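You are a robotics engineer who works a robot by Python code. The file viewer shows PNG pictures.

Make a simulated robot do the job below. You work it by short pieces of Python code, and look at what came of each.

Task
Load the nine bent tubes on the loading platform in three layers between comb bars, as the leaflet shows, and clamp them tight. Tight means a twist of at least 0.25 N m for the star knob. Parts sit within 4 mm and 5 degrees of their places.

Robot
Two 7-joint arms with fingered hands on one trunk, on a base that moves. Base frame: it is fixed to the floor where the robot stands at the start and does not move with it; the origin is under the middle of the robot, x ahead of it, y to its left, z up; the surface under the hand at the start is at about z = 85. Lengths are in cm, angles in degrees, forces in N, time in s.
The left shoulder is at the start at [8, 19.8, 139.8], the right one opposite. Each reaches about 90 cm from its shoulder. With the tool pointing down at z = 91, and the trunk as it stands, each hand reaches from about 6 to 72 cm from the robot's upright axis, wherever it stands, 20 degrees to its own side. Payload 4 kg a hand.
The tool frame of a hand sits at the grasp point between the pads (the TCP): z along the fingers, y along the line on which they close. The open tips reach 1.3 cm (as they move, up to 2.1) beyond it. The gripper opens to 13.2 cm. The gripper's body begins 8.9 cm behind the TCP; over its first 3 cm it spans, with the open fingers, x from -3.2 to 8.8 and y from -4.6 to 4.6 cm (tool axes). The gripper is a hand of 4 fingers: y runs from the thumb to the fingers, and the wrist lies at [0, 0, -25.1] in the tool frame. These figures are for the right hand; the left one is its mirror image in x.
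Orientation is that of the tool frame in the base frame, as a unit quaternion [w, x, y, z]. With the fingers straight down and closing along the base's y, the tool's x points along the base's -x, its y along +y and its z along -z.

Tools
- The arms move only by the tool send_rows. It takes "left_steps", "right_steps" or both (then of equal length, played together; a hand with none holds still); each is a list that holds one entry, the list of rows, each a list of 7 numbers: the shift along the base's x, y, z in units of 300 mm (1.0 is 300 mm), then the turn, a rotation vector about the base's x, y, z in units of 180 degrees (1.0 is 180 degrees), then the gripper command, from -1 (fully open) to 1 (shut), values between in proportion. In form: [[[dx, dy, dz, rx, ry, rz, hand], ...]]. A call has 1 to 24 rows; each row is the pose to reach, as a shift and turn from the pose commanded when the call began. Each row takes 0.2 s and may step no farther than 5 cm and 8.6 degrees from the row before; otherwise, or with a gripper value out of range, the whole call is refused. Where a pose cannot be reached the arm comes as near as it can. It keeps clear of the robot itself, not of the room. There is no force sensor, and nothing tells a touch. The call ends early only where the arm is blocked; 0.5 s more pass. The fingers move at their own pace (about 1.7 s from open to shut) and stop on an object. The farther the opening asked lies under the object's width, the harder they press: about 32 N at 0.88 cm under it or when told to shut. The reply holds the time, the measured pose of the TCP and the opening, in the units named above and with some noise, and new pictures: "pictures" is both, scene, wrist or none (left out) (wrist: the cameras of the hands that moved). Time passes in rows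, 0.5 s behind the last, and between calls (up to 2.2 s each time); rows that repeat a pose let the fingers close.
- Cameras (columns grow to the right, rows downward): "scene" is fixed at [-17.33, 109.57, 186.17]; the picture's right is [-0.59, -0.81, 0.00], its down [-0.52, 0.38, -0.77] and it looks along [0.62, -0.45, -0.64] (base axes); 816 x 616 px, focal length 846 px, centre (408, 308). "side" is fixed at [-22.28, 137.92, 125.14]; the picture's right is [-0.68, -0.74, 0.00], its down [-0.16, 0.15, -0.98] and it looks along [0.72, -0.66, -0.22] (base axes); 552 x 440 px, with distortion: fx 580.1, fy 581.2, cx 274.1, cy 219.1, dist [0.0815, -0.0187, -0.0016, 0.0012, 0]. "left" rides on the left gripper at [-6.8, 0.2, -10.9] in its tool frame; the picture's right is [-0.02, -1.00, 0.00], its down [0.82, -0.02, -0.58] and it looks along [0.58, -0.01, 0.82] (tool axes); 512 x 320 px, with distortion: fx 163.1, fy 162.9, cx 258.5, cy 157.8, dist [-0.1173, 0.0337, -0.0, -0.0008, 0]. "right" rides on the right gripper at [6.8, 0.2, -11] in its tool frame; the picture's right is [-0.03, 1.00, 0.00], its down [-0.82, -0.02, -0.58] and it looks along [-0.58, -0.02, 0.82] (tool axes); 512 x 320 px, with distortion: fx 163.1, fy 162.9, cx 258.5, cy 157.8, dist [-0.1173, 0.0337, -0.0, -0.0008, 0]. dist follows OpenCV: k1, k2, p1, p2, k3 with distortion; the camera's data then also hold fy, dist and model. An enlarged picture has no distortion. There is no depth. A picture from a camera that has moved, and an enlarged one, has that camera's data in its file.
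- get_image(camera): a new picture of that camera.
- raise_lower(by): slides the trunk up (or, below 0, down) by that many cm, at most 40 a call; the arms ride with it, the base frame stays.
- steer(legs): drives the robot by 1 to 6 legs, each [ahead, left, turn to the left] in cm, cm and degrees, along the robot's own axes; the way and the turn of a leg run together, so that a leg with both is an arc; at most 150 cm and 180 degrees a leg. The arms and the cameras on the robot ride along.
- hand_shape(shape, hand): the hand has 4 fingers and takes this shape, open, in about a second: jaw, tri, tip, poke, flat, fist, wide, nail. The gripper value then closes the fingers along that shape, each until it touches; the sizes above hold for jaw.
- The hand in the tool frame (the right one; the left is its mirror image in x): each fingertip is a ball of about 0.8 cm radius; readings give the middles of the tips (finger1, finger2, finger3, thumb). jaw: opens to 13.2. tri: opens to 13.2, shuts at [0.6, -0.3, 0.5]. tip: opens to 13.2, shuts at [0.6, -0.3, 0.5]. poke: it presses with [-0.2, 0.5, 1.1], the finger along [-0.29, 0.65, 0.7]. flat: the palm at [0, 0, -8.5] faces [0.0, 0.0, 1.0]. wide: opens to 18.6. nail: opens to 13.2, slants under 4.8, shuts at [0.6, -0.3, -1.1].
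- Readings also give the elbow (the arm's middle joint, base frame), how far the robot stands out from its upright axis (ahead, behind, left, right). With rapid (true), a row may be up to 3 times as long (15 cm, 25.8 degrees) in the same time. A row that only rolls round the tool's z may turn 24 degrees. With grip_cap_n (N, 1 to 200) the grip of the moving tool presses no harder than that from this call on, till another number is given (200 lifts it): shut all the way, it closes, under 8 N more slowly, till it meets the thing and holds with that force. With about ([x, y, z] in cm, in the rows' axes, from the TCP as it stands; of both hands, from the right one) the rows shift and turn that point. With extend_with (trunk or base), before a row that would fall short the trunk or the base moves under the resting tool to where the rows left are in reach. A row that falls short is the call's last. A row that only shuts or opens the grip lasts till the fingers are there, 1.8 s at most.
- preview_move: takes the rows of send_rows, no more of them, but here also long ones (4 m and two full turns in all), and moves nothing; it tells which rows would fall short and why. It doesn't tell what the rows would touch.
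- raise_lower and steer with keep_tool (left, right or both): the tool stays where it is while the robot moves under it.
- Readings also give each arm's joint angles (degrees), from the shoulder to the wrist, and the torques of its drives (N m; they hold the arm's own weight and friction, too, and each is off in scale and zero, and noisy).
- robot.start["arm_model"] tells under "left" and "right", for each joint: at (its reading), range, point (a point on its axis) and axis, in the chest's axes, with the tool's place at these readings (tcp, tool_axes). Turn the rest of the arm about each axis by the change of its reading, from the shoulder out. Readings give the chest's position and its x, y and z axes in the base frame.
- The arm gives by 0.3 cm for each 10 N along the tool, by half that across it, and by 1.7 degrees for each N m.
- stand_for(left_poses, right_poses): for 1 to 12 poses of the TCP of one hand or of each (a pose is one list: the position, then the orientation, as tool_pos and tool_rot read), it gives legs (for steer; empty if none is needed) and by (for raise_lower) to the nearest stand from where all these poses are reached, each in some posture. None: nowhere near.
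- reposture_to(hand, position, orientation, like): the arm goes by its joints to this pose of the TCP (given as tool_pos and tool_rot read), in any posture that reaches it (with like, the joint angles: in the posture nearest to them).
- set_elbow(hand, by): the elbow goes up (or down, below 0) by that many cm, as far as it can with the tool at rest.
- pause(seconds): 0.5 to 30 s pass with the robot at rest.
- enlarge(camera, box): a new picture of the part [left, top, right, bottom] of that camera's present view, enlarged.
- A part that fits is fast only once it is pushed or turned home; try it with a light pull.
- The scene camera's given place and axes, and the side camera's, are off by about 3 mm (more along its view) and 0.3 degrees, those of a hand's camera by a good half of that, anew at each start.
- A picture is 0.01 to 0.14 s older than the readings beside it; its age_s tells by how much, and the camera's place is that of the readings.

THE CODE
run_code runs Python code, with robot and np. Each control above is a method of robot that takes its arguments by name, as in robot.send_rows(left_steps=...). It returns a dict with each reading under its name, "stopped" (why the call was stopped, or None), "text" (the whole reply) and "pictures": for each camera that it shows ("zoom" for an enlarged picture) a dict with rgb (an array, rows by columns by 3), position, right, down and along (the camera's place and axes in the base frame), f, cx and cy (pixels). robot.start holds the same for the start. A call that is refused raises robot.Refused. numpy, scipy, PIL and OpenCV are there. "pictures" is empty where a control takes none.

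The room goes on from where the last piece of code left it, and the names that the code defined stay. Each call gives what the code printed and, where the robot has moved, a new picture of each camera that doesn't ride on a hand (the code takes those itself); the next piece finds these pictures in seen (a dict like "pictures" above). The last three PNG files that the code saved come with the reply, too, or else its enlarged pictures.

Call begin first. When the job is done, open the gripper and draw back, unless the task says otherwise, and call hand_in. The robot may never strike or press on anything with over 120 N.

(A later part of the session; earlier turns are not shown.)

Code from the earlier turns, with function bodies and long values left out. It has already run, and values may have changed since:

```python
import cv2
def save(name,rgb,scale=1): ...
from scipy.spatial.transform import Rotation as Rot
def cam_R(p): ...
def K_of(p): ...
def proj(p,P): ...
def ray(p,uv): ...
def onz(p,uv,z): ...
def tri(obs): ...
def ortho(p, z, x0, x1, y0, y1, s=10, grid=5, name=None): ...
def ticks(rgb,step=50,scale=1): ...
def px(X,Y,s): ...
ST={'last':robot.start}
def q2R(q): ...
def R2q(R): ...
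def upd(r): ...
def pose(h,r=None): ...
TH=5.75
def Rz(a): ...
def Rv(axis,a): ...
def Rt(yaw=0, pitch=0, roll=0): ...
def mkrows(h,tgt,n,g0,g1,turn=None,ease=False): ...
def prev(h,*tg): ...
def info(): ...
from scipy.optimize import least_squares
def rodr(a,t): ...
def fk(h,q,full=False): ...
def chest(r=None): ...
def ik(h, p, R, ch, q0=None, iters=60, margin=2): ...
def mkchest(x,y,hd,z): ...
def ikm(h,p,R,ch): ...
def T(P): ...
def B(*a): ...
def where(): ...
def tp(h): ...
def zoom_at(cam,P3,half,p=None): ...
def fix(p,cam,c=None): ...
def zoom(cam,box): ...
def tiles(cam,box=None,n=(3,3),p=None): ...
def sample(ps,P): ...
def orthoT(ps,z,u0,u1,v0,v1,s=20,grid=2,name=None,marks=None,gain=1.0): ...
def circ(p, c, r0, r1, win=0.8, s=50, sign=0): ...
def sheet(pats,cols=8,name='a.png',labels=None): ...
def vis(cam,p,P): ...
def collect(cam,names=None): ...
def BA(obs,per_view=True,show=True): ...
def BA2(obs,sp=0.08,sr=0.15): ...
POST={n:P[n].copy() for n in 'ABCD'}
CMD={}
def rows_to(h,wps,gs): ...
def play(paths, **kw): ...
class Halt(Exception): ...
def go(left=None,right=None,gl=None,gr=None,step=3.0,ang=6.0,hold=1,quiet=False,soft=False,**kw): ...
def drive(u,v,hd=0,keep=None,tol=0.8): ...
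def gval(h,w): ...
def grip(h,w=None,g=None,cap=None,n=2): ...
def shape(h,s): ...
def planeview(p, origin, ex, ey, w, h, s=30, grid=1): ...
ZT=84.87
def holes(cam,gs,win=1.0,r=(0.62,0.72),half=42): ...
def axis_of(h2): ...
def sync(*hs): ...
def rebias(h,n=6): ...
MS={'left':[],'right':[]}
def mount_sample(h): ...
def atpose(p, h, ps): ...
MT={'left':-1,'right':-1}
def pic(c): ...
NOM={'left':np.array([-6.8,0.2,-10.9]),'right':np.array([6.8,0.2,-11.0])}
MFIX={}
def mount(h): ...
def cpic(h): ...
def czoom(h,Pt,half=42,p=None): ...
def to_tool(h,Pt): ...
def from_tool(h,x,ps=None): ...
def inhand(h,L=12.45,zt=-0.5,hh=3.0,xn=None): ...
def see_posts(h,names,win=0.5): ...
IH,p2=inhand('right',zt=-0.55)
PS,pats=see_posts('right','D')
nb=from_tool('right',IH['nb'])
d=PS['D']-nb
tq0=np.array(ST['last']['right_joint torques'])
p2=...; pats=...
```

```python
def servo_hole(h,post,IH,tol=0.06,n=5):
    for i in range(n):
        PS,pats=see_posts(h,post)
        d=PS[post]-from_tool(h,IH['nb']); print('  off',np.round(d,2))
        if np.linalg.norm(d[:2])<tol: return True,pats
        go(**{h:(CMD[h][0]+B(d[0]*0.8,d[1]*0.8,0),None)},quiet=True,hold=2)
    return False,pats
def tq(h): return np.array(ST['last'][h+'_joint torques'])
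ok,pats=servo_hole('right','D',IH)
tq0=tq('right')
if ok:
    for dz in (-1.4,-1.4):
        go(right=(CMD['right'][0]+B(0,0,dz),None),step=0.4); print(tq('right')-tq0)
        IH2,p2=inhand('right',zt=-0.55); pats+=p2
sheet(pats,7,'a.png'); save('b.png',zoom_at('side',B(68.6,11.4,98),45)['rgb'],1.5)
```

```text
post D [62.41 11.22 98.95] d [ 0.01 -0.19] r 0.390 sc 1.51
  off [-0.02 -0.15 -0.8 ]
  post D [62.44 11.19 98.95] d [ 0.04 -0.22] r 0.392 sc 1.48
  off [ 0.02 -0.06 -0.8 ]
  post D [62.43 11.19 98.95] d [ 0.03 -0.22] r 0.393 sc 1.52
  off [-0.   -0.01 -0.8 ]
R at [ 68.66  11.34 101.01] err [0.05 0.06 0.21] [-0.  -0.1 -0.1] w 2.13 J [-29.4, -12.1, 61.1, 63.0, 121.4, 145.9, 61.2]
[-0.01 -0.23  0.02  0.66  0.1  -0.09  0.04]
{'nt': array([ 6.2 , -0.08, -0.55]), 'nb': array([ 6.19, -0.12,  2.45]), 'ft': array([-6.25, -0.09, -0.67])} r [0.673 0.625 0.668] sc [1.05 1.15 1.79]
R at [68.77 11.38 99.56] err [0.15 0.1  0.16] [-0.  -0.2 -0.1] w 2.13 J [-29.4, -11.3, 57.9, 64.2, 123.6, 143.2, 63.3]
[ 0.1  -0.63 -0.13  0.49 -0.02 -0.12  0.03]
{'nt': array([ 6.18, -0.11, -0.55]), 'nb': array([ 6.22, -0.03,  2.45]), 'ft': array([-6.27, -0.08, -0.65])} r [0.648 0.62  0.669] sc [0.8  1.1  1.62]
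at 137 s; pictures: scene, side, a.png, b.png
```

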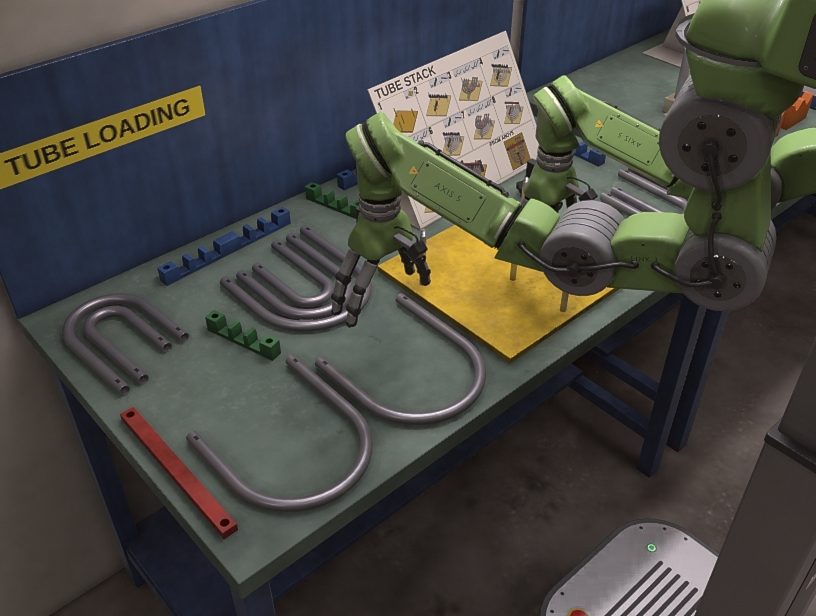

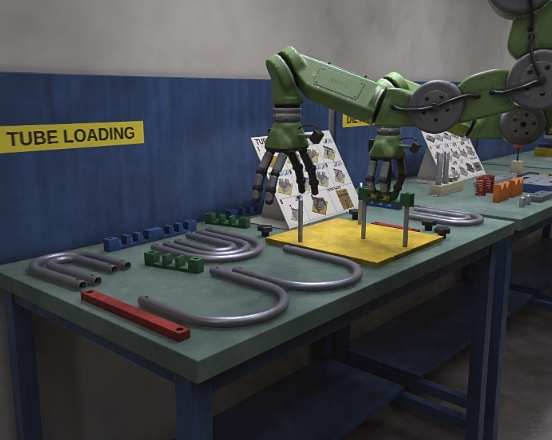

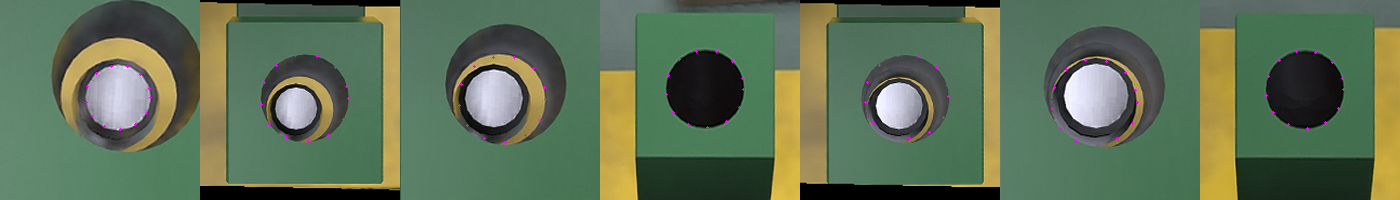

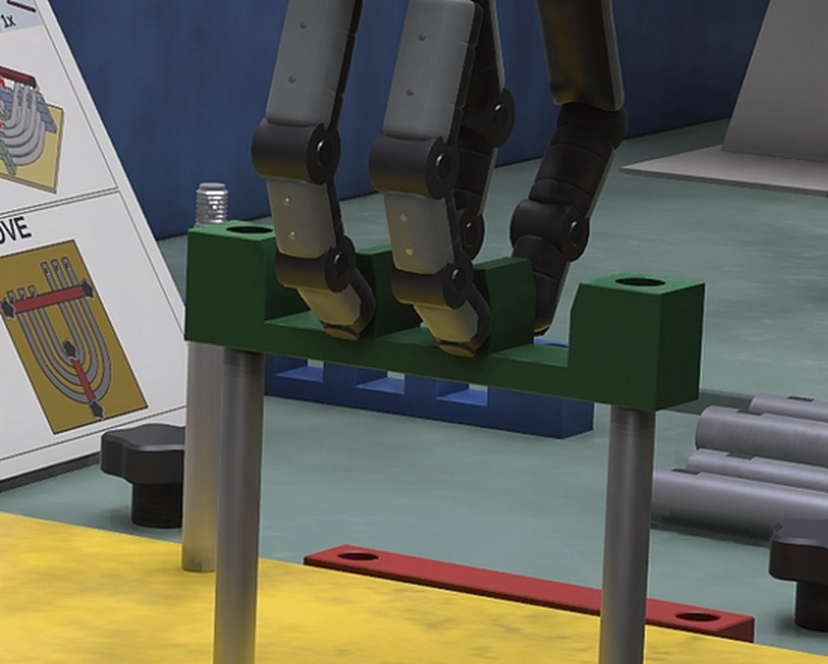

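```python
tq0=tq('right')
for z in (96,93,90.4):
    go(right=(CMD['right'][0]*[1,1,0]+[0,0,z],None),step=0.8); print(tq('right')-tq0, ST['last']['right_fingertips'])
print(grip('right',3.6))
go(right=(CMD['right'][0]*[1,1,0]+[0,0,102.5],None),step=2)
save('a.png',zoom_at('side',B(68.6,11.4,92),45)['rgb'],1.5)
```

```text
R at [68.48 11.34 96.1 ] err [-0.13  0.06  0.1 ] [-0.  -0.1 -0.1] w 2.13 J [-29.4, -9.7, 50.5, 66.3, 128.9, 136.0, 68.6]
[ 0.45 -1.24 -1.07 -0.17 -0.07  0.15  0.01] [[1.76, 1.7, 0.51], [-1.79, 1.71, 0.52], [-1.78, -1.77, 0.34], [1.9, -1.68, 0.3]]
R at [68.5  11.37 93.14] err [-0.11  0.1   0.14] [-0.  -0.2 -0.1] w 2.14 J [-29.5, -8.0, 44.8, 66.6, 133.2, 129.5, 73.0]
[-0.38 -0.29 -0.62  0.33  0.08  0.04  0.04] [[1.76, 1.7, 0.51], [-1.79, 1.71, 0.52], [-1.82, -1.69, 0.57], [1.9, -1.68, 0.3]]
R at [68.7  11.46 90.53] err [0.09 0.19 0.13] [-0.  -0.1 -0.1] w 2.14 J [-29.5, -6.2, 40.0, 65.9, 136.9, 123.5, 76.7]
[ 0.02  0.58 -0.62  0.12  0.08  0.03  0.05] [[1.76, 1.7, 0.51], [-1.79, 1.71, 0.52], [-1.82, -1.69, 0.57], [1.9, -1.68, 0.3]]
[3.68]
R at [ 68.78  11.38 102.56] err [0.16 0.1  0.06] [ 0.1 -0.2 -0.1] w 3.68 J [-29.4, -12.1, 63.5, 62.7, 117.7, 150.5, 57.4]
at 145 s; pictures: scene, side, a.png
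```

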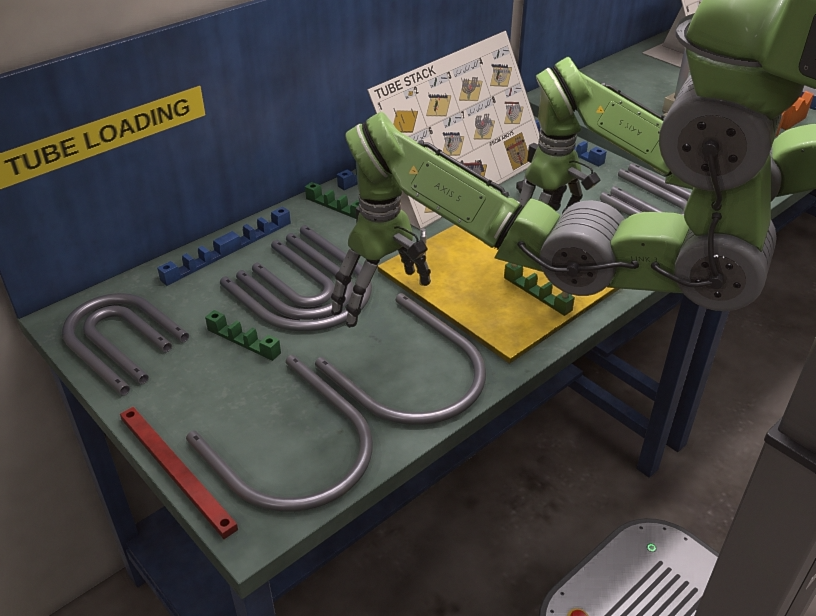

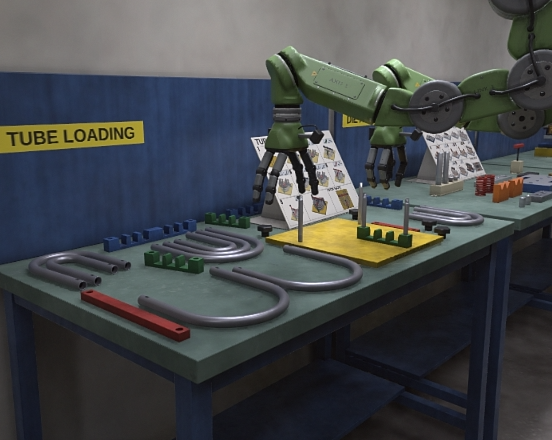

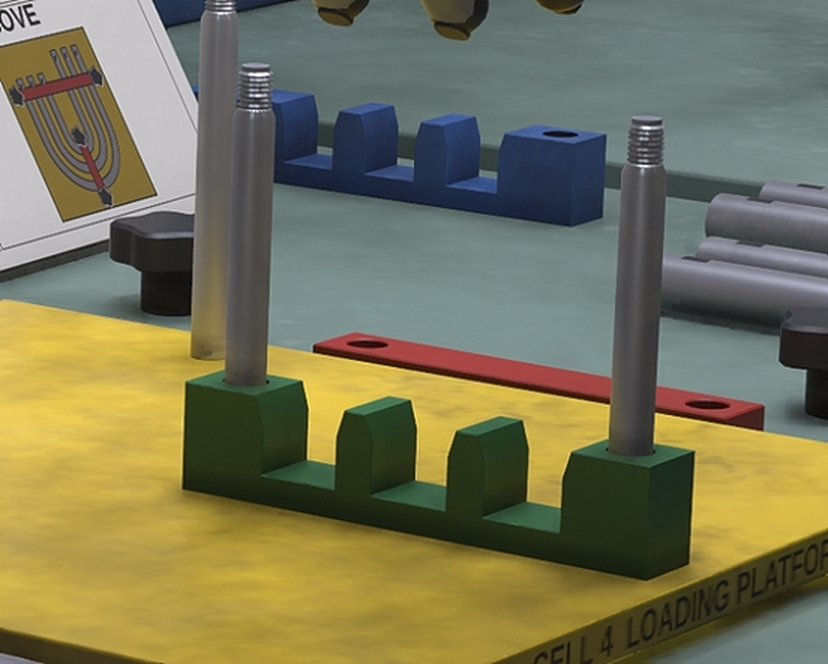

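```python
go(right=(B(76,-5,104),Rt(0)),gr=gval('right',5))
go(right=(B(78,-25,104),Rt(0)))
drive(40,0)
print(tp('left'),tp('right'))
go(right=(B(97,-36,102),Rt(0)))
TS=tiles('right',(130,20,380,245),(3,3))
orthoT(TS,87.87,86,124,-46,-24,s=30,grid=2,name='a.png'); save('b.png',TS[0]['rgb'],2)
```

```text
R at [ 76.06  -5.11 104.18] err [ 0.06 -0.11  0.18] [ 0.1 -0.1 -0. ] w 5.0 J [-5.0, -8.4, 67.2, 53.8, 120.6, 147.2, 35.9]
R at [ 78.22 -24.86 104.13] err [0.22 0.14 0.13] [-0.  -0.2 -0. ] w 5.0 J [19.4, 3.8, 61.3, 44.4, 125.7, 140.7, 16.5]
robot at [40.151  0.49   0.05 ] chest z 143.14
[ 87.822  35.832 104.19 ] [ 93.514 -35.196 104.03 ]
R at [ 96.93 -35.9  102.21] err [-0.07  0.1   0.21] [ 0.1 -0.2 -0.2] w 5.0 J [18.9, 15.0, 49.1, 41.2, 131.3, 132.8, 22.5]
at 154 s; pictures: scene, side, a.png, b.png
```

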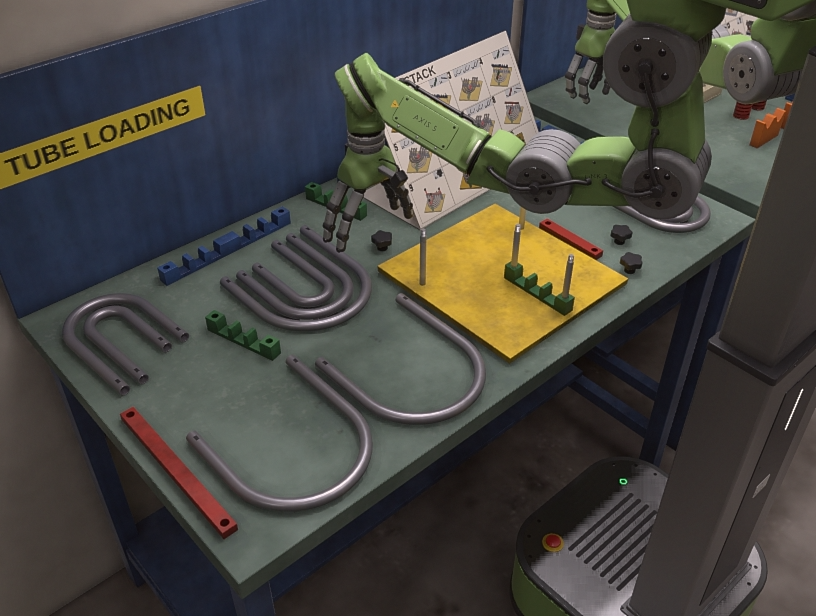

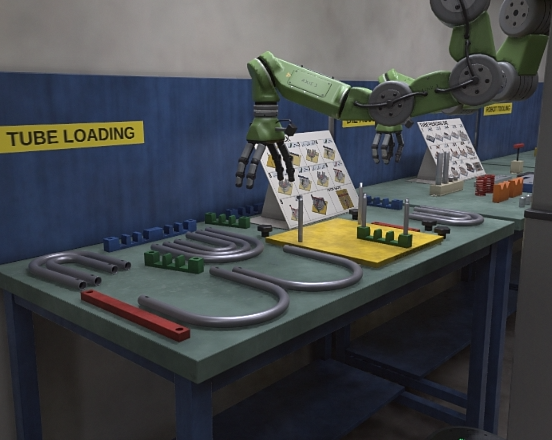

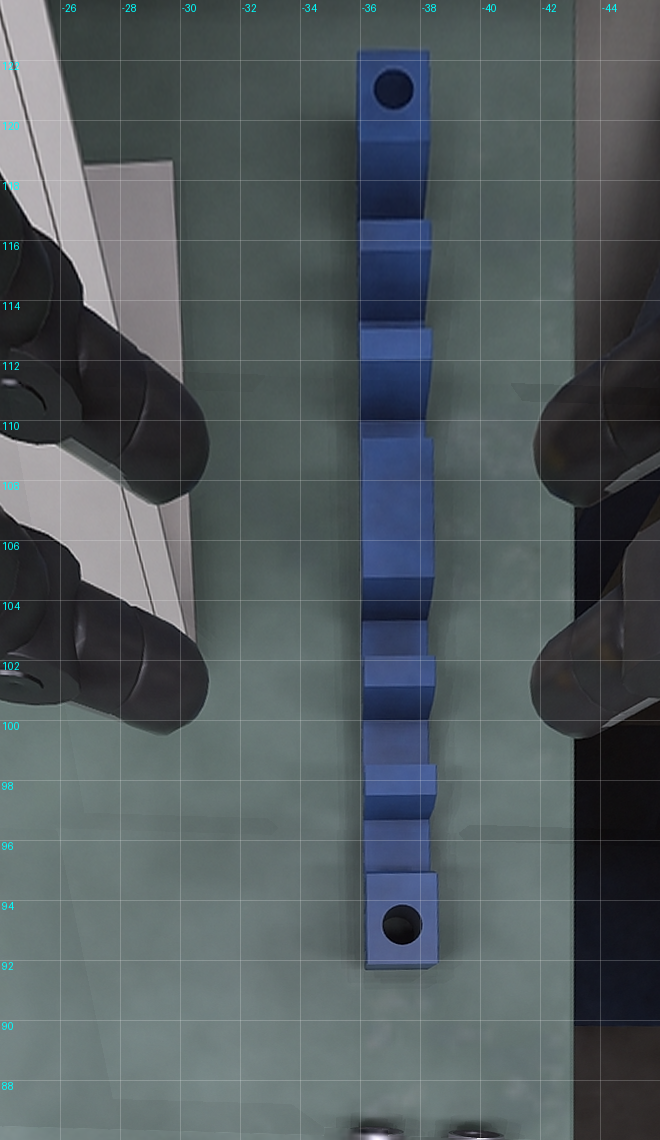

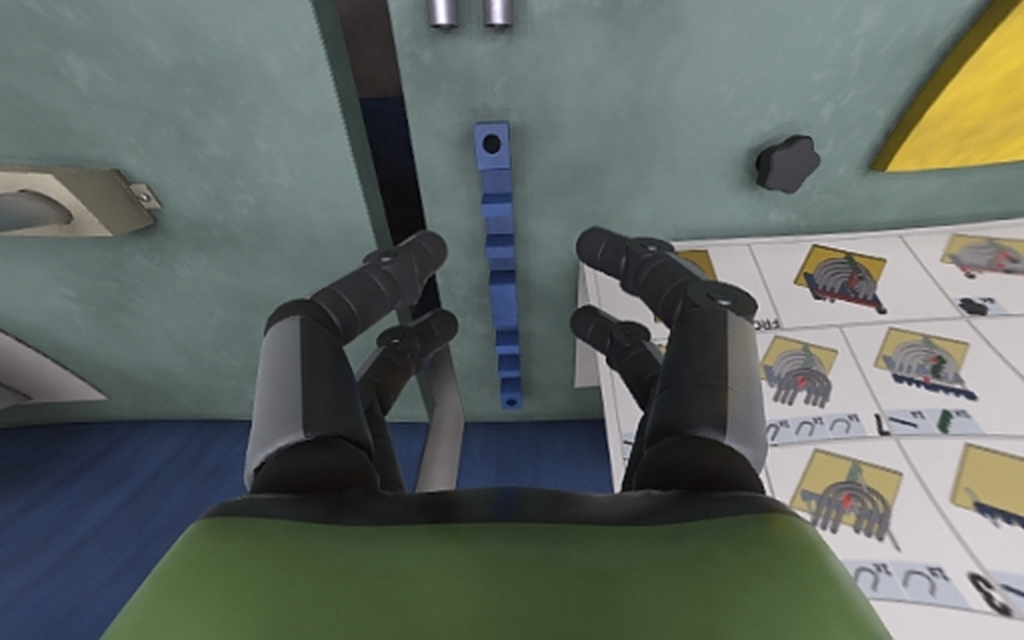

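```python
go(right=(B(92,-37,102),Rt(0)),quiet=True)
drive(47,-1.5)
go(right=(B(99,-37.25,98),Rt(0)),gr=gval('right',4.2))
def choles(h,gs,win=1.0,r=(0.62,0.72),half=42):
    p=cpic(h); out=[];pats=[]
    for g in gs:
        z=czoom(h,g,half,p); c,rr,sc,pat=circ(z,g,*r,win=win,s=40); out.append(c);pats.append(pat)
        print('  circle',np.round(c,2),f'r {rr:.2f} sc {sc:.2f}')
    return np.array(out),pats
H,pats=choles('right',[[93.2,-37.4,87.87],[121.0,-37.1,87.87]])
c,a,L=axis_of(H); print(c,a,L)
sheet(pats,4,'a.png')
```

```text
robot at [46.855 -1.301  0.05 ] chest z 143.14
R at [ 98.54 -37.25  98.43] err [-0.46 -0.    0.43] [ 0.1 -0.1 -0.1] w 4.14 J [20.2, 0.6, 53.0, 51.2, 131.9, 131.9, 21.8]
  circle [ 93.39 -37.54  87.87] r 0.66 sc 1.57
  circle [120.62 -37.16  87.87] r 0.65 sc 1.25
[107.004 -37.347  87.87 ] 0.8062774084040644 27.231226395379476
at 159 s; pictures: scene, side, a.png
```

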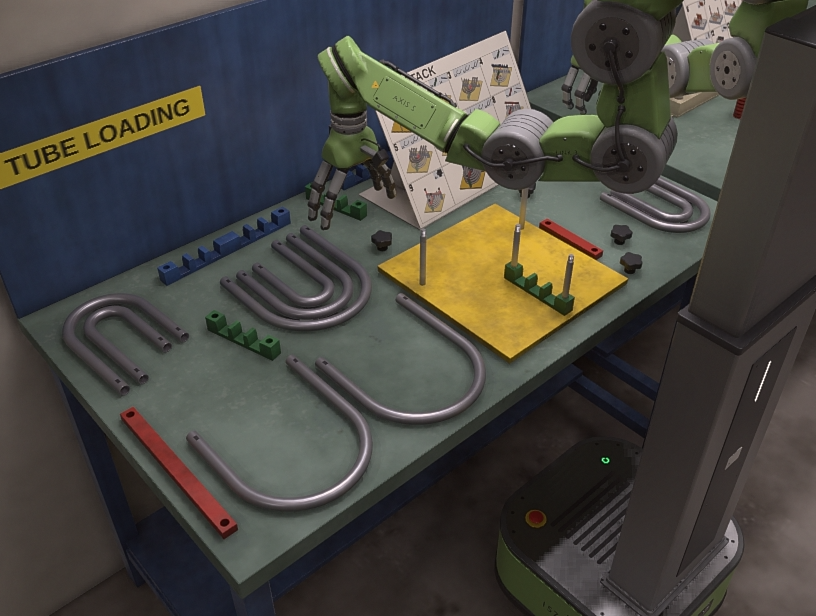

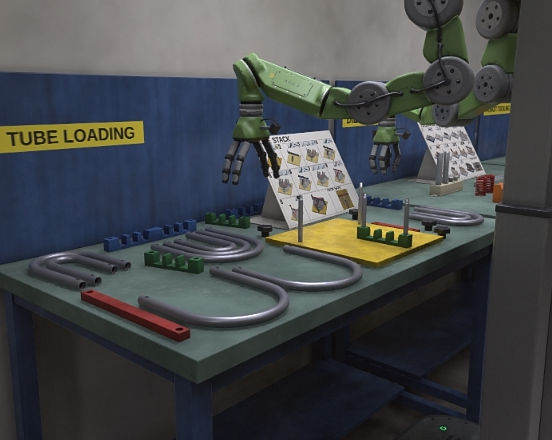

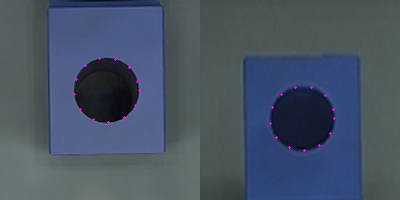

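```python
_go=go
def blend(h,k=0.65,kr=0.3):
    p,R=pose(h); p0,R0=CMD[h]
    CMD[h]=(p0+k*(p-p0),Rot.from_rotvec(kr*(R*R0.inv()).as_rotvec())*R0)
def go(left=None,right=None,k=0.65,**kw):
    r=_go(left=left,right=right,**kw)
    if k:
        for h,t in (('left',left),('right',right)):
            if t is not None: blend(h,k,k*0.45)
    return r
def rel(h,du=0,dv=0,dz=0,yaw=0,**kw):
    hs=[h] if isinstance(h,str) else list(h)
    return go(**{k:(CMD[k][0]+B(du,dv,dz),Rz(yaw)*CMD[k][1]) for k in hs},**kw)
def toz(h,z,**kw): return rel(h,dz=z-CMD[h if isinstance(h,str) else h[0]][0][2],**kw)
def fitL(h,H,L):
    # scale about the camera so that the two holes are L apart; returns holes as seen from the book-kept pose
    o=T(cpic(h)['position']); k=L/np.linalg.norm(H[1]-H[0]); return o+(H-o)*k
blend('right',0.9)
H,pats=choles('right',H); print(axis_of(H)); H=fitL('right',H,27.74); c,a,L=axis_of(H); print(H,c,a)
go(right=(B(c[0],c[1],92.5),Rt(a)))
go(right=(B(c[0],c[1],ZT+2.7),Rt(a)),step=1.5)
TS=[atpose(t,'right',CMD['right']) for t in tiles('right',(200,0,312,256),(1,4))]
im=orthoT(TS,87.87,c[0]-11,c[0]+16,c[1]-4,c[1]+4,s=45,grid=1,marks=[[H[1][0],H[1][1],0.67]]); save('a.png',np.rot90(im,-1))
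save('b.png',TS[0]['rgb'],2)
```

```text
circle [ 93.01 -37.54  87.87] r 0.67 sc 1.60
  circle [120.76 -37.16  87.87] r 0.66 sc 1.24
(array([106.885, -37.347,  87.87 ]), np.float64(0.7785890555338312), np.float64(27.749887031013216))
[[ 93.011 -37.535  87.878]
 [120.748 -37.158  87.878]] [106.879 -37.346  87.878] 0.7785890555338307
R at [106.91 -37.41  92.58] err [ 0.03 -0.06  0.08] [0.  0.1 0.1] w 4.14 J [17.3, 28.1, 26.0, 35.9, 144.8, 109.3, 36.7]
R at [106.94 -37.21  87.45] err [ 0.06  0.14 -0.12] [-0.1 -0.1  0.1] w 4.14 J [17.2, 34.4, 15.0, 31.5, 150.6, 96.7, 42.6]
at 163 s; pictures: scene, side, a.png, b.png
```

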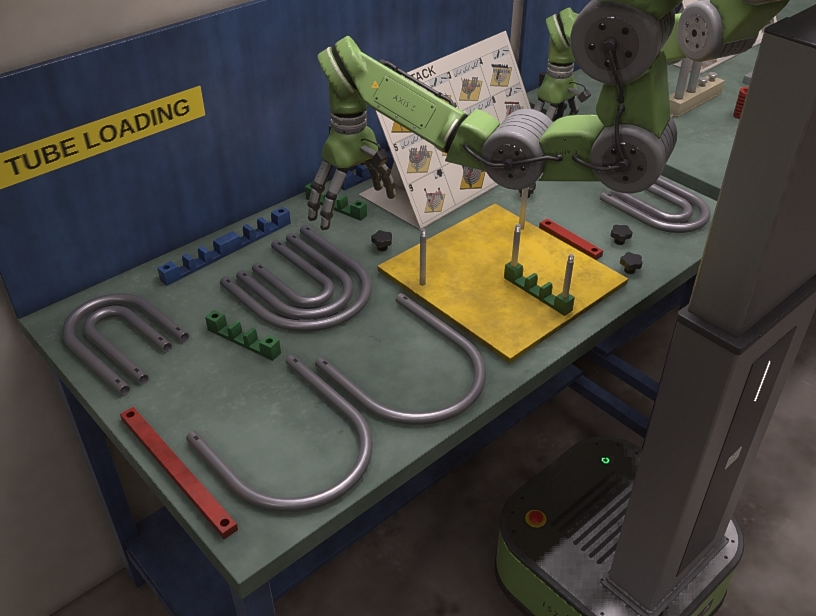

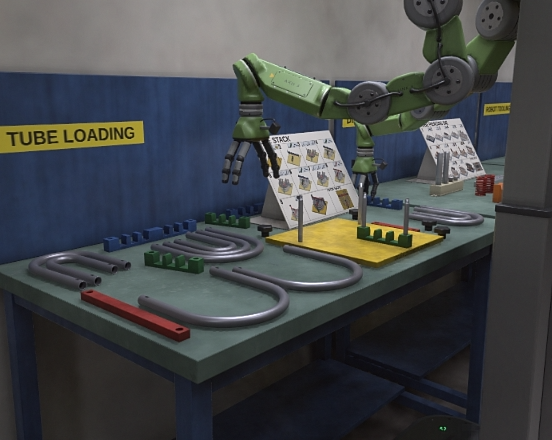

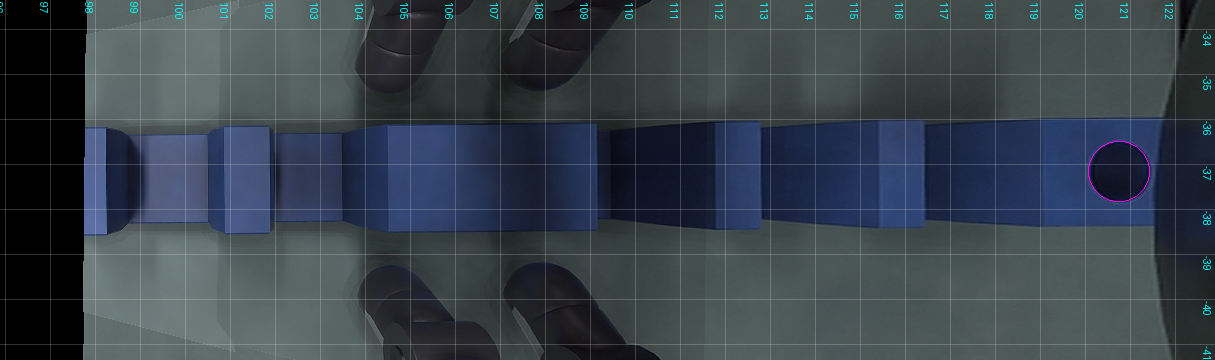

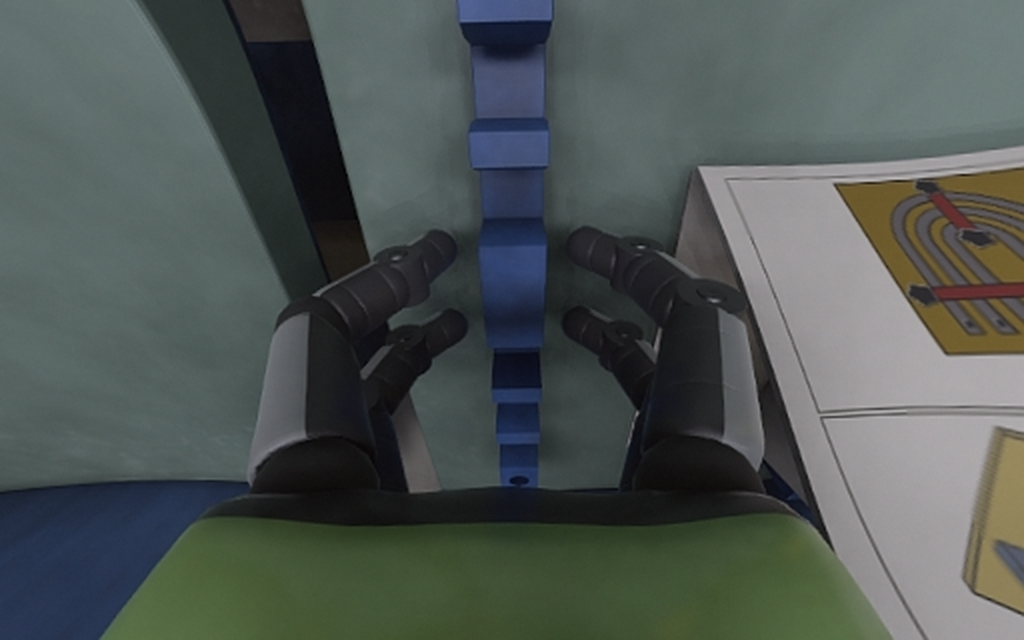

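```python
from scipy.ndimage import gaussian_filter1d
def seg(a,b,n,step=0.25):
    a=np.array(a,float);b=np.array(b,float);k=max(2,int(np.linalg.norm(b-a)/step)); t=(np.arange(k)+.5)/k
    return [(a+(b-a)*x,np.array(n,float)) for x in t]
def ring(c,r,k=24):
    return [(np.array(c,float)+r*np.array([np.cos(t),np.sin(t),0]),np.array([np.cos(t),np.sin(t),0])) for t in np.arange(k)*2*np.pi/k]
def tops(spans,w=1.19):
    M=[]
    for a,b in spans:
        for s in (1,-1): M+=seg([a+.1,s*w,0],[b-.1,s*w,0],[0,s,0],0.2)
        M+=seg([a,-w+.2,0],[a,w-.2,0],[1,0,0])+seg([b,-w+.2,0],[b,w-.2,0],[1,0,0])
    return M
BLUE=tops([(-15.1,-12.15),(-9.55,-8.55),(-5.93,-4.93),(-2.32,2.32),(4.93,5.93),(8.55,9.55),(12.15,15.1)])+ring([13.87,0,0],.67)+ring([-13.87,0,0],.67)
GREEN=tops([(-7.45,-4.93),(-2.31,-1.31),(1.31,2.31),(4.93,7.45)])+ring([6.225,0,0],.67)+ring([-6.225,0,0],.67)
def PR(x): return Rot.from_euler('ZYX',x[3:6],degrees=True)   # yaw,pitch,roll in table axes
def edgefit(ps,M,x0,wins=(0.35,0.15,0.1),prior=(9,9,9,9,9,1.0),mask=None,show=None):
    ps=[ps] if isinstance(ps,dict) else ps
    X=np.array([m[0] for m in M]);N=np.array([m[1] for m in M]); o=T(ps[0]['position']); x=np.array(x0,float)
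    for w in wins:
        R=PR(x); d=np.arange(-w-.08,w+.081,0.015)
        Pw=R.apply((X[:,None]+d[None,:,None]*N[:,None]).reshape(-1,3))+x[:3]
        im=sample(ps,B(Pw).reshape(len(X),len(d),3)).astype(float)
        ok=(im.sum(-1)>0).all(1)
        if mask is not None: ok&=mask(R.apply(X)+x[:3])
        g=np.linalg.norm(gaussian_filter1d(np.sqrt(im),1.5,axis=1,order=1),axis=-1)*np.exp(-.5*(d/w/1.2)**2); g[:,np.abs(d)>w]=0
        j=g.argmax(1); gm=g.max(1); ok&=gm>0.08
        obs=R.apply(X+d[j][:,None]*N)+x[:3]; ry=obs-o
        wt=np.sqrt(np.minimum(gm,0.4)/0.4)[ok]
        def res(y):
            Ri=PR(y).inv(); oo=Ri.apply(o-y[:3]); rr=Ri.apply(ry[ok]); k=(X[ok,2]-oo[2])/rr[:,2]
            e=((oo+rr*k[:,None]-X[ok])*N[ok]).sum(1)
            return np.r_[e*wt/0.02,(y-np.array(x0))/np.array(prior)*5]
        s=least_squares(res,x,loss='cauchy'); x=s.x
    e=np.abs(s.fun[:-6]); q=(e<1.5).mean()
    if show:
        Pm=PR(x).apply(X)+x[:3]; lo=Pm.min(0)-1.5; hi=Pm.max(0)+1.5; sc=min(45,1300/max(hi[:2]-lo[:2]))
        im=orthoT(ps,x[2],lo[0],hi[0],lo[1],hi[1],s=sc,grid=0,gain=1.3)
        Q=o+(Pm-o)*((x[2]-o[2])/(Pm[:,2]-o[2]))[:,None]
        for a in Q[ok]: cv2.circle(im,(int((hi[1]-a[1])*sc),int((hi[0]-a[0])*sc)),1,(255,255,0),-1)
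        save(show,np.rot90(im,-1) if im.shape[0]>im.shape[1] else im)
    return x,q,int(ok.sum())
def ctiles(h,box,n): return [atpose(t,h,CMD[h]) for t in tiles(h,box,n)]
def palm_mask(p):
    return lambda P:(proj(p,B(P))[:,1]<243)
def held(h,M,rel0,show=None,**kw):
    # rel0: object pose in tool frame (t,R); returns the refitted one
    TS=ctiles(h,(200,0,312,256),(1,4))
    t=from_tool(h,rel0[0]); R=Rz(-TH)*CMD[h][1]*rel0[1]; x0=np.r_[t,R.as_euler('ZYX',degrees=True)]
    x,q,n=edgefit(TS,M,x0,mask=palm_mask(TS[0]),show=show,**kw)
    out=(to_tool(h,x[:3]),CMD[h][1].inv()*Rz(TH)*PR(x))
    print('  held at',np.round(x,2),f'q {q:.2f} n {n}','tool',np.round(out[0],2),np.round((out[1]*ALIGN[h].inv()).as_euler('xyz',degrees=True),2))
    return out
ALIGN={'right':Rot.from_euler('y',180,degrees=True),'left':Rot.from_euler('x',180,degrees=True)}  # object x = away from the camera, z up
HB=held('right',BLUE,(np.array([0,0,-0.35]),ALIGN['right']))
print(grip('right',g=1,cap=25), ST['last']['right_fingertips'])
rel('right',dz=4,step=1.0)
HB=held('right',BLUE,HB,show='a.png')
```

```text
held at [106.8  -37.3   87.92   0.56  -0.04   0.05] q 0.95 n 188 tool [ 0.12 -0.04 -0.42] [-0.08 -0.01  0.25]
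[1.71] [[1.76, 1.85, 0.47], [-1.82, 1.84, 0.46], [-1.76, -1.51, 0.37], [1.86, -1.5, 0.5]]
R at [106.95 -37.25  91.42] err [ 0.03  0.01 -0.07] [-0.1 -0.1  0.1] w 1.71 J [17.2, 28.8, 23.8, 36.0, 145.8, 107.2, 37.8]
  held at [106.79 -37.18  91.97  -0.16  -0.3   -0.57] q 0.98 n 178 tool [ 0.14  0.07 -0.53] [ 0.51 -0.25  1.01]
at 167 s; pictures: scene, side, a.png
```

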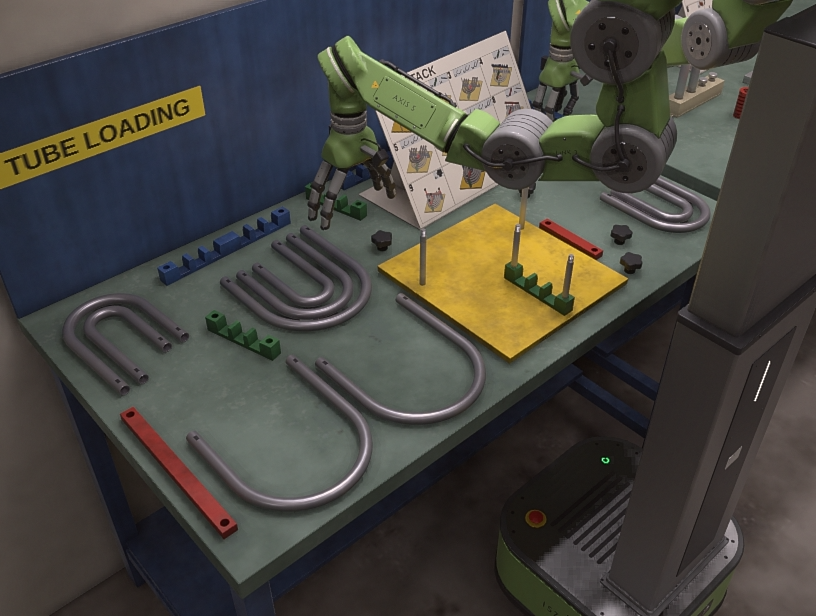

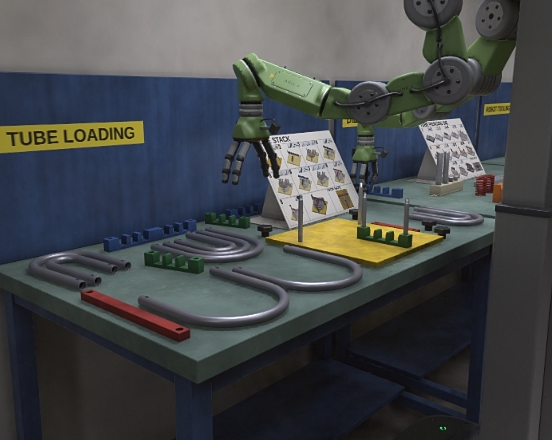

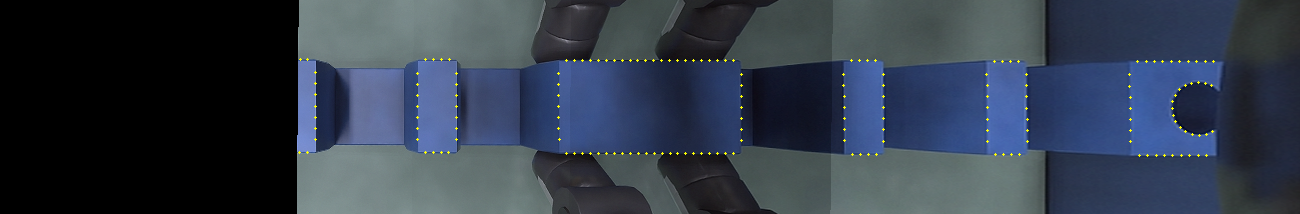

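```python
for s in (1,-1):
    for a,b in ((-8.0,-6.4),(-4.5,-3.4)): BLUE+=seg([a,s*1.19,-2.2],[b,s*1.19,-2.2],[0,s,0],0.15)
toz('right',103.2,step=2)
drive(27,-1.3); drive(27,20)
print(tp('left'),tp('right'))
go(right=(B(82,-14,103.2),Rt(45)))
go(right=(B(82,11.4,103.2),Rt(90)))
go(right=(B(82,11.4,102.4),Rt(90)))
HB=held('right',BLUE,HB,prior=(9,9,9,9,9,9))
PS,pats=see_posts('right','ACD'); sheet(pats,4,'a.png')
save('b.png',pic('right')['rgb'],2)
```

```text
R at [106.95 -37.41 103.34] err [ 0.01 -0.16  0.14] [-0.1 -0.1  0.1] w 1.71 J [17.2, 23.6, 43.0, 38.1, 132.0, 131.6, 23.9]
robot at [27.596 -1.231  0.15 ] chest z 143.26
robot at [26.919 19.401  0.35 ] chest z 143.2
[ 74.172  54.483 104.4  ] [ 86.814 -16.601 103.13 ]
R at [ 81.97 -13.36 103.44] err [-0.03  0.64  0.24] [-0.1 -0.   0.2] w 1.71 J [15.9, 5.2, 62.4, 39.2, 129.0, 135.7, -21.7]
R at [ 81.98  11.51 103.34] err [-0.02  0.11  0.14] [-0.2 -0.2  0. ] w 1.71 J [-13.8, 3.6, 64.0, 38.8, 129.4, 134.9, -36.3]
R at [ 81.94  11.28 102.5 ] err [-0.06 -0.12  0.1 ] [ 0.2 -0.4 -0.1] w 1.74 J [-13.6, 3.4, 62.6, 39.8, 130.8, 133.3, -35.3]
  held at [ 81.91  11.18 102.99  89.03  -0.16  -0.25] q 0.98 n 214 tool [ 0.13  0.05 -0.52] [ 0.13 -0.09  0.95]
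  post A [85.31 25.23 98.93] d [ 0.07 -0.08] r 0.396 sc 0.80
  post C [74.91 11.38 98.94] d [ 0.06 -0.05] r 0.388 sc 0.97
  post D [62.42 11.39 98.95] d [ 0.02 -0.02] r 0.399 sc 1.28
at 180 s; pictures: scene, side, a.png, b.png
```

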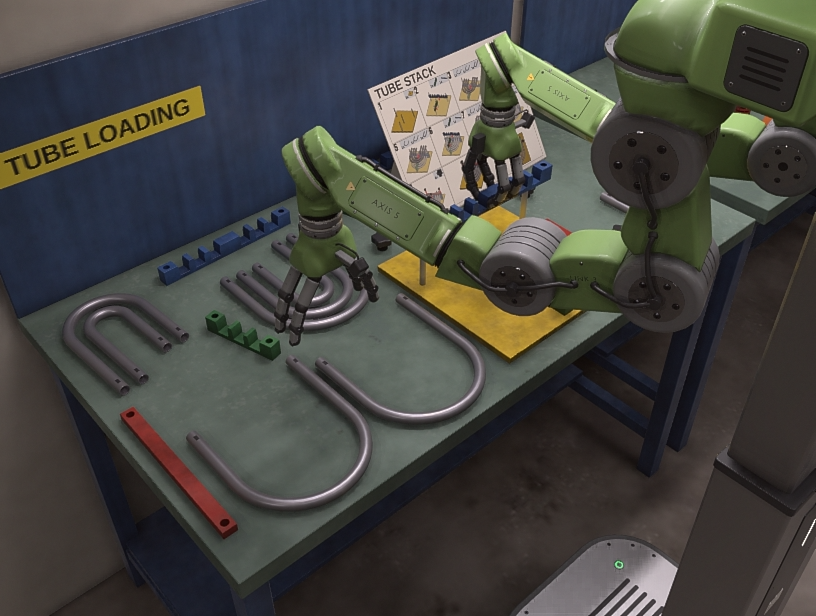

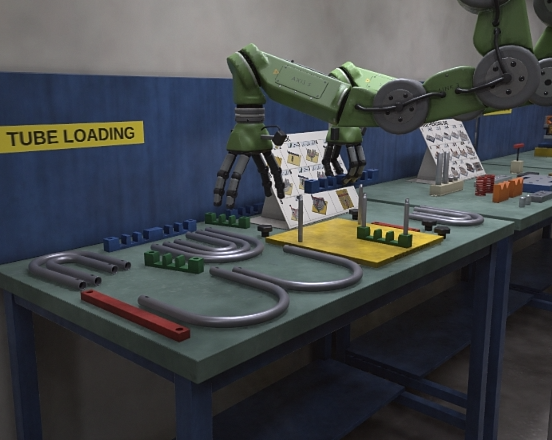

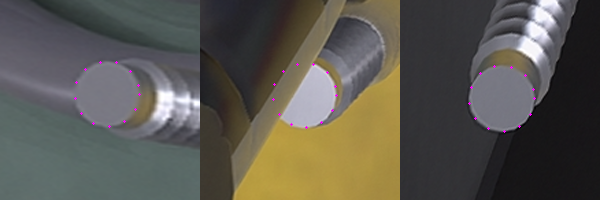

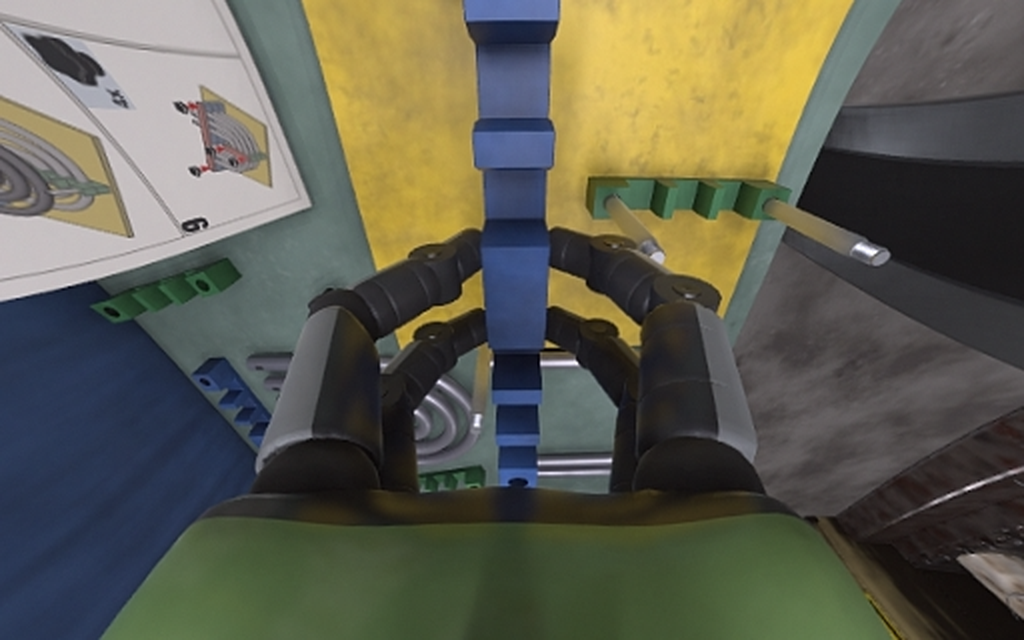

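```python
def locate(h,names,apply=True,minsc=0.7):
    p=cpic(h); o=T(p['position']); obs={};pats=[]
    for n in names:
        g=POST[n]; c,r,sc,pat=circ(czoom(h,g,p=p),g,0.38,0.42,win=0.45,s=60); pats.append(pat)
        if sc>minsc: obs[n]=c-o
    t0=T(CMD[h][0])
    def res(x):
        R=Rot.from_rotvec(np.radians(x[3:6])); oo=t0+x[:3]+R.apply(o-t0); r=[]
        for n,v in obs.items():
            v=R.apply(v); r+=list(((oo+v*(POST[n][2]-oo[2])/v[2])-POST[n])[:2]/0.025)
        return np.r_[r,x/np.array([.12,.12,.1,.12,.12,.12])]
    s=least_squares(res,np.zeros(6)); x=s.x
    print('  locate',list(obs),np.round(x,2),'res',np.round(np.abs(s.fun[:-6]).max()*0.025,3) if obs else None)
    if apply: CMD[h]=(CMD[h][0]+B(x[:3]),Rot.from_rotvec(B(np.radians(x[3:6])))*CMD[h][1])
    return pats
def tool_for(rel0,top,yaw):
    # tool pose that puts the held part level, its top-centre at `top` (table), its x axis at yaw
    Ro=Rz(TH+yaw); R=Ro*rel0[1].inv(); return B(top)-R.apply(rel0[0]),R
AB=(POST['A']+POST['B'])/2; AByaw=np.degrees(np.arctan2(*(POST['A']-POST['B'])[1::-1]))
def hover(h,rel0,top,yaw,names,n=4,tol=0.05):
    tgt=tool_for(rel0,top,yaw)
    for i in range(n):
        go(**{h:tgt},step=1.5,quiet=True,hold=2,k=0.65 if i==0 else 0)
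        pats=locate(h,names)
        e=T(CMD[h][0]-tgt[0]); a=np.degrees((CMD[h][1]*tgt[1].inv()).as_rotvec()); print('  left over',np.round(e,2),np.round(a,2))
        if np.linalg.norm(e[:2])<tol and abs(a[2])<0.1: break
    return pats
pats=hover('right',HB,[AB[0],AB[1],102.6],AByaw,'CD')
sheet(pats,4,'a.png')
save('b.png',np.hstack([zoom_at('side',B(POST['A']),30)['rgb'],zoom_at('side',B(POST['B']),30)['rgb']]))
```

```text
locate ['C', 'D'] [-0.11 -0.04 -0.04 -0.   -0.03 -0.03] res 0.01
  left over [-0.01 -0.07 -0.1 ] [ 0.03 -0.06 -0.11]
  locate ['C', 'D'] [-0.05  0.02  0.05  0.   -0.03  0.11] res 0.023
  left over [-0.05  0.02  0.05] [ 0.   -0.03  0.11]
  locate ['C', 'D'] [ 0.03 -0.02  0.01 -0.   -0.03  0.11] res 0.021
  left over [ 0.03 -0.02  0.01] [ 0.   -0.03  0.11]
  locate ['C', 'D'] [-0.03  0.09 -0.01  0.    0.   -0.09] res 0.015
  left over [-0.03  0.09 -0.01] [ 0.    0.   -0.09]
at 184 s; pictures: scene, side, a.png, b.png
```

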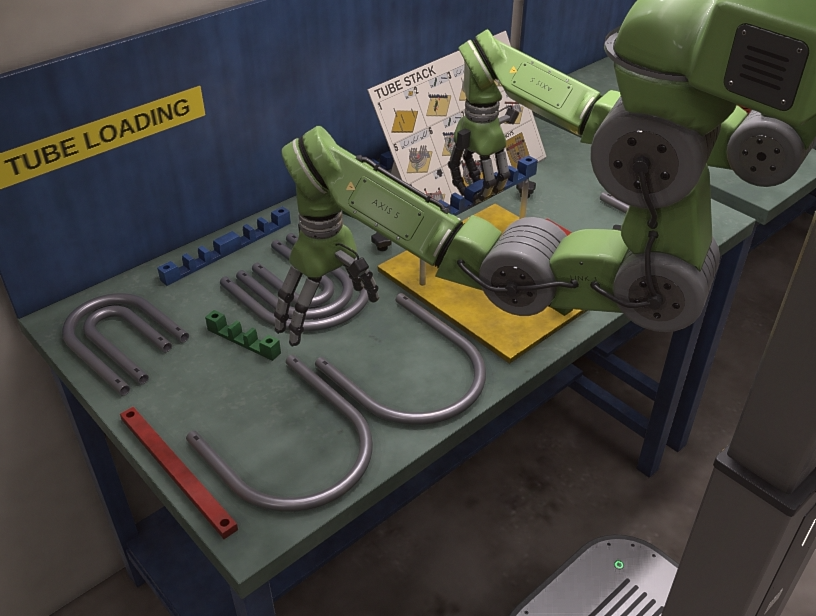

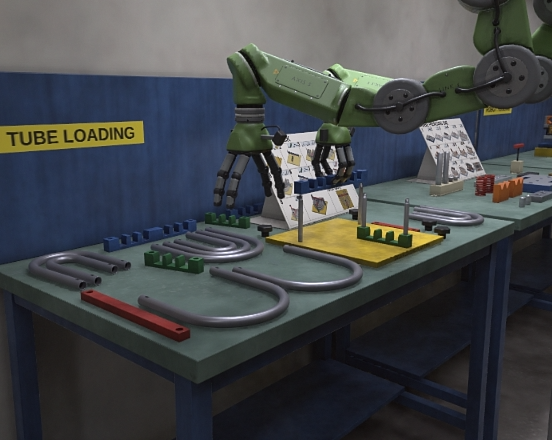

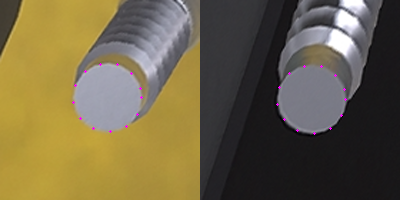

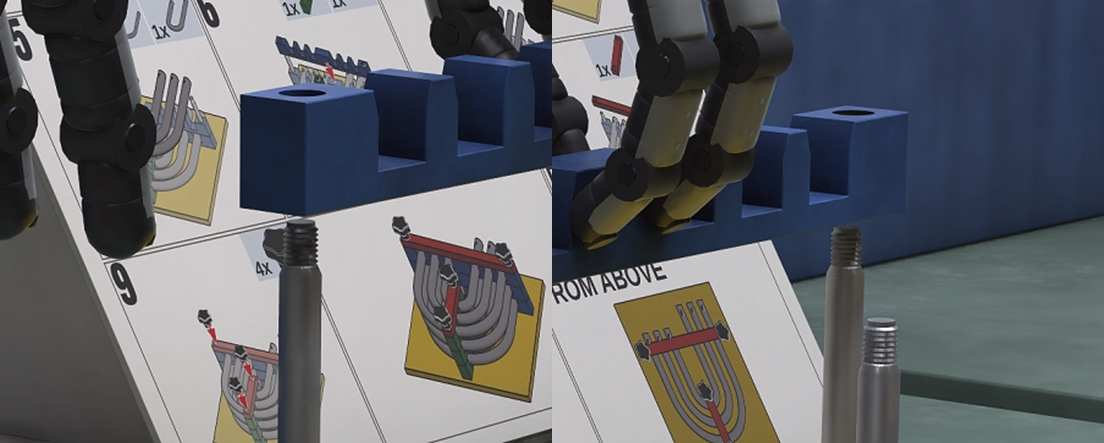

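```python
def shifted(a,b):
    dt=np.linalg.norm(a[0]-b[0]); da=np.degrees((a[1]*b[1].inv()).magnitude()); return dt,da
def thread_on(h,M,rel0,zend,first=(1.2,0.8,0.8)):
    tq0=tq(h); cur=rel0
    for dz in first:
        rel(h,dz=-dz,step=0.4,k=0,quiet=True); cur=held(h,M,cur,prior=(9,9,9,9,9,9)); dt,da=shifted(cur,rel0)
        print('  z',round(CMD[h][0][2],2),'dz err',round(pose(h)[0][2]-CMD[h][0][2],2),'shift',round(dt,2),round(da,2),'tq',np.round(tq(h)-tq0,1))
        if dt>0.22 or da>2.0: raise Halt('part shifts in the hand')
    while CMD[h][0][2]>zend+1e-3:
        rel(h,dz=max(-3,zend-CMD[h][0][2]),step=0.8,k=0,quiet=True); cur=held(h,M,cur,prior=(9,9,9,9,9,9)); dt,da=shifted(cur,rel0)
        print('  z',round(CMD[h][0][2],2),'dz err',round(pose(h)[0][2]-CMD[h][0][2],2),'shift',round(dt,2),round(da,2),'tq',np.round(tq(h)-tq0,1))
        if dt>0.35 or da>3.0: raise Halt('part shifts in the hand')
    return cur
ZP=86.4
cur=thread_on('right',BLUE,HB,ZP+3.0-0.52+0.25)
save('b.png',zoom_at('side',B(85,11.4,90),60)['rgb'],1.5)
```

```text
held at [ 85.19  11.52 101.39  90.25  -0.05   0.05] q 0.99 n 213 tool [ 0.14  0.07 -0.53] [ 0.09 -0.14  0.68]
  z 100.86 dz err -0.01 shift 0.03 0.28 tq [ 0.1 -0.2  0.2 -0.2  0.   0.   0. ]
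  held at [ 85.18  11.52 100.59  90.25  -0.05   0.07] q 0.99 n 213 tool [ 0.15  0.08 -0.53] [ 0.06 -0.14  0.68]
  z 100.06 dz err 0.06 shift 0.04 0.28 tq [ 0.  -0.3  0.  -0.3  0.   0.   0. ]
  held at [85.18 11.51 99.79 90.21  0.15  0.11] q 1.00 n 215 tool [ 0.15  0.08 -0.52] [0.03 0.06 0.72]
  z 99.26 dz err 0.09 shift 0.04 0.3 tq [-0.7 -1.   0.3  0.1  0.3  0.1 -0. ]
  held at [85.17 11.51 96.79 90.27 -0.05  0.2 ] q 1.00 n 213 tool [ 0.16  0.09 -0.52] [-0.07 -0.14  0.66]
  z 96.26 dz err 0.07 shift 0.05 0.36 tq [-0.8 -1.1  0.1  0.1  0.5  0.2  0. ]
  held at [85.18 11.51 93.79 90.23  0.04  0.26] q 0.98 n 215 tool [ 0.16  0.09 -0.52] [-0.13 -0.04  0.7 ]
  z 93.26 dz err 0.16 shift 0.05 0.36 tq [ 0.3 -0.6  0.3  0.3  0.1  0.  -0. ]
  held at [85.18 11.5  90.8  90.23  0.2   0.22] q 0.98 n 216 tool [ 0.16  0.09 -0.53] [-0.09  0.11  0.69]
  z 90.26 dz err 0.03 shift 0.05 0.39 tq [-0.8 -0.6 -0.1  0.1  0.5  0.3 -0. ]
  held at [85.19 11.48 89.66 90.   -0.08  0.33] q 0.99 n 213 tool [ 0.18  0.08 -0.53] [-0.2  -0.17  0.92]
  z 89.13 dz err 0.06 shift 0.06 0.33 tq [-0.  -0.4 -1.3 -0.9  0.2  0.   0.1]
at 193 s; pictures: scene, side, b.png
```

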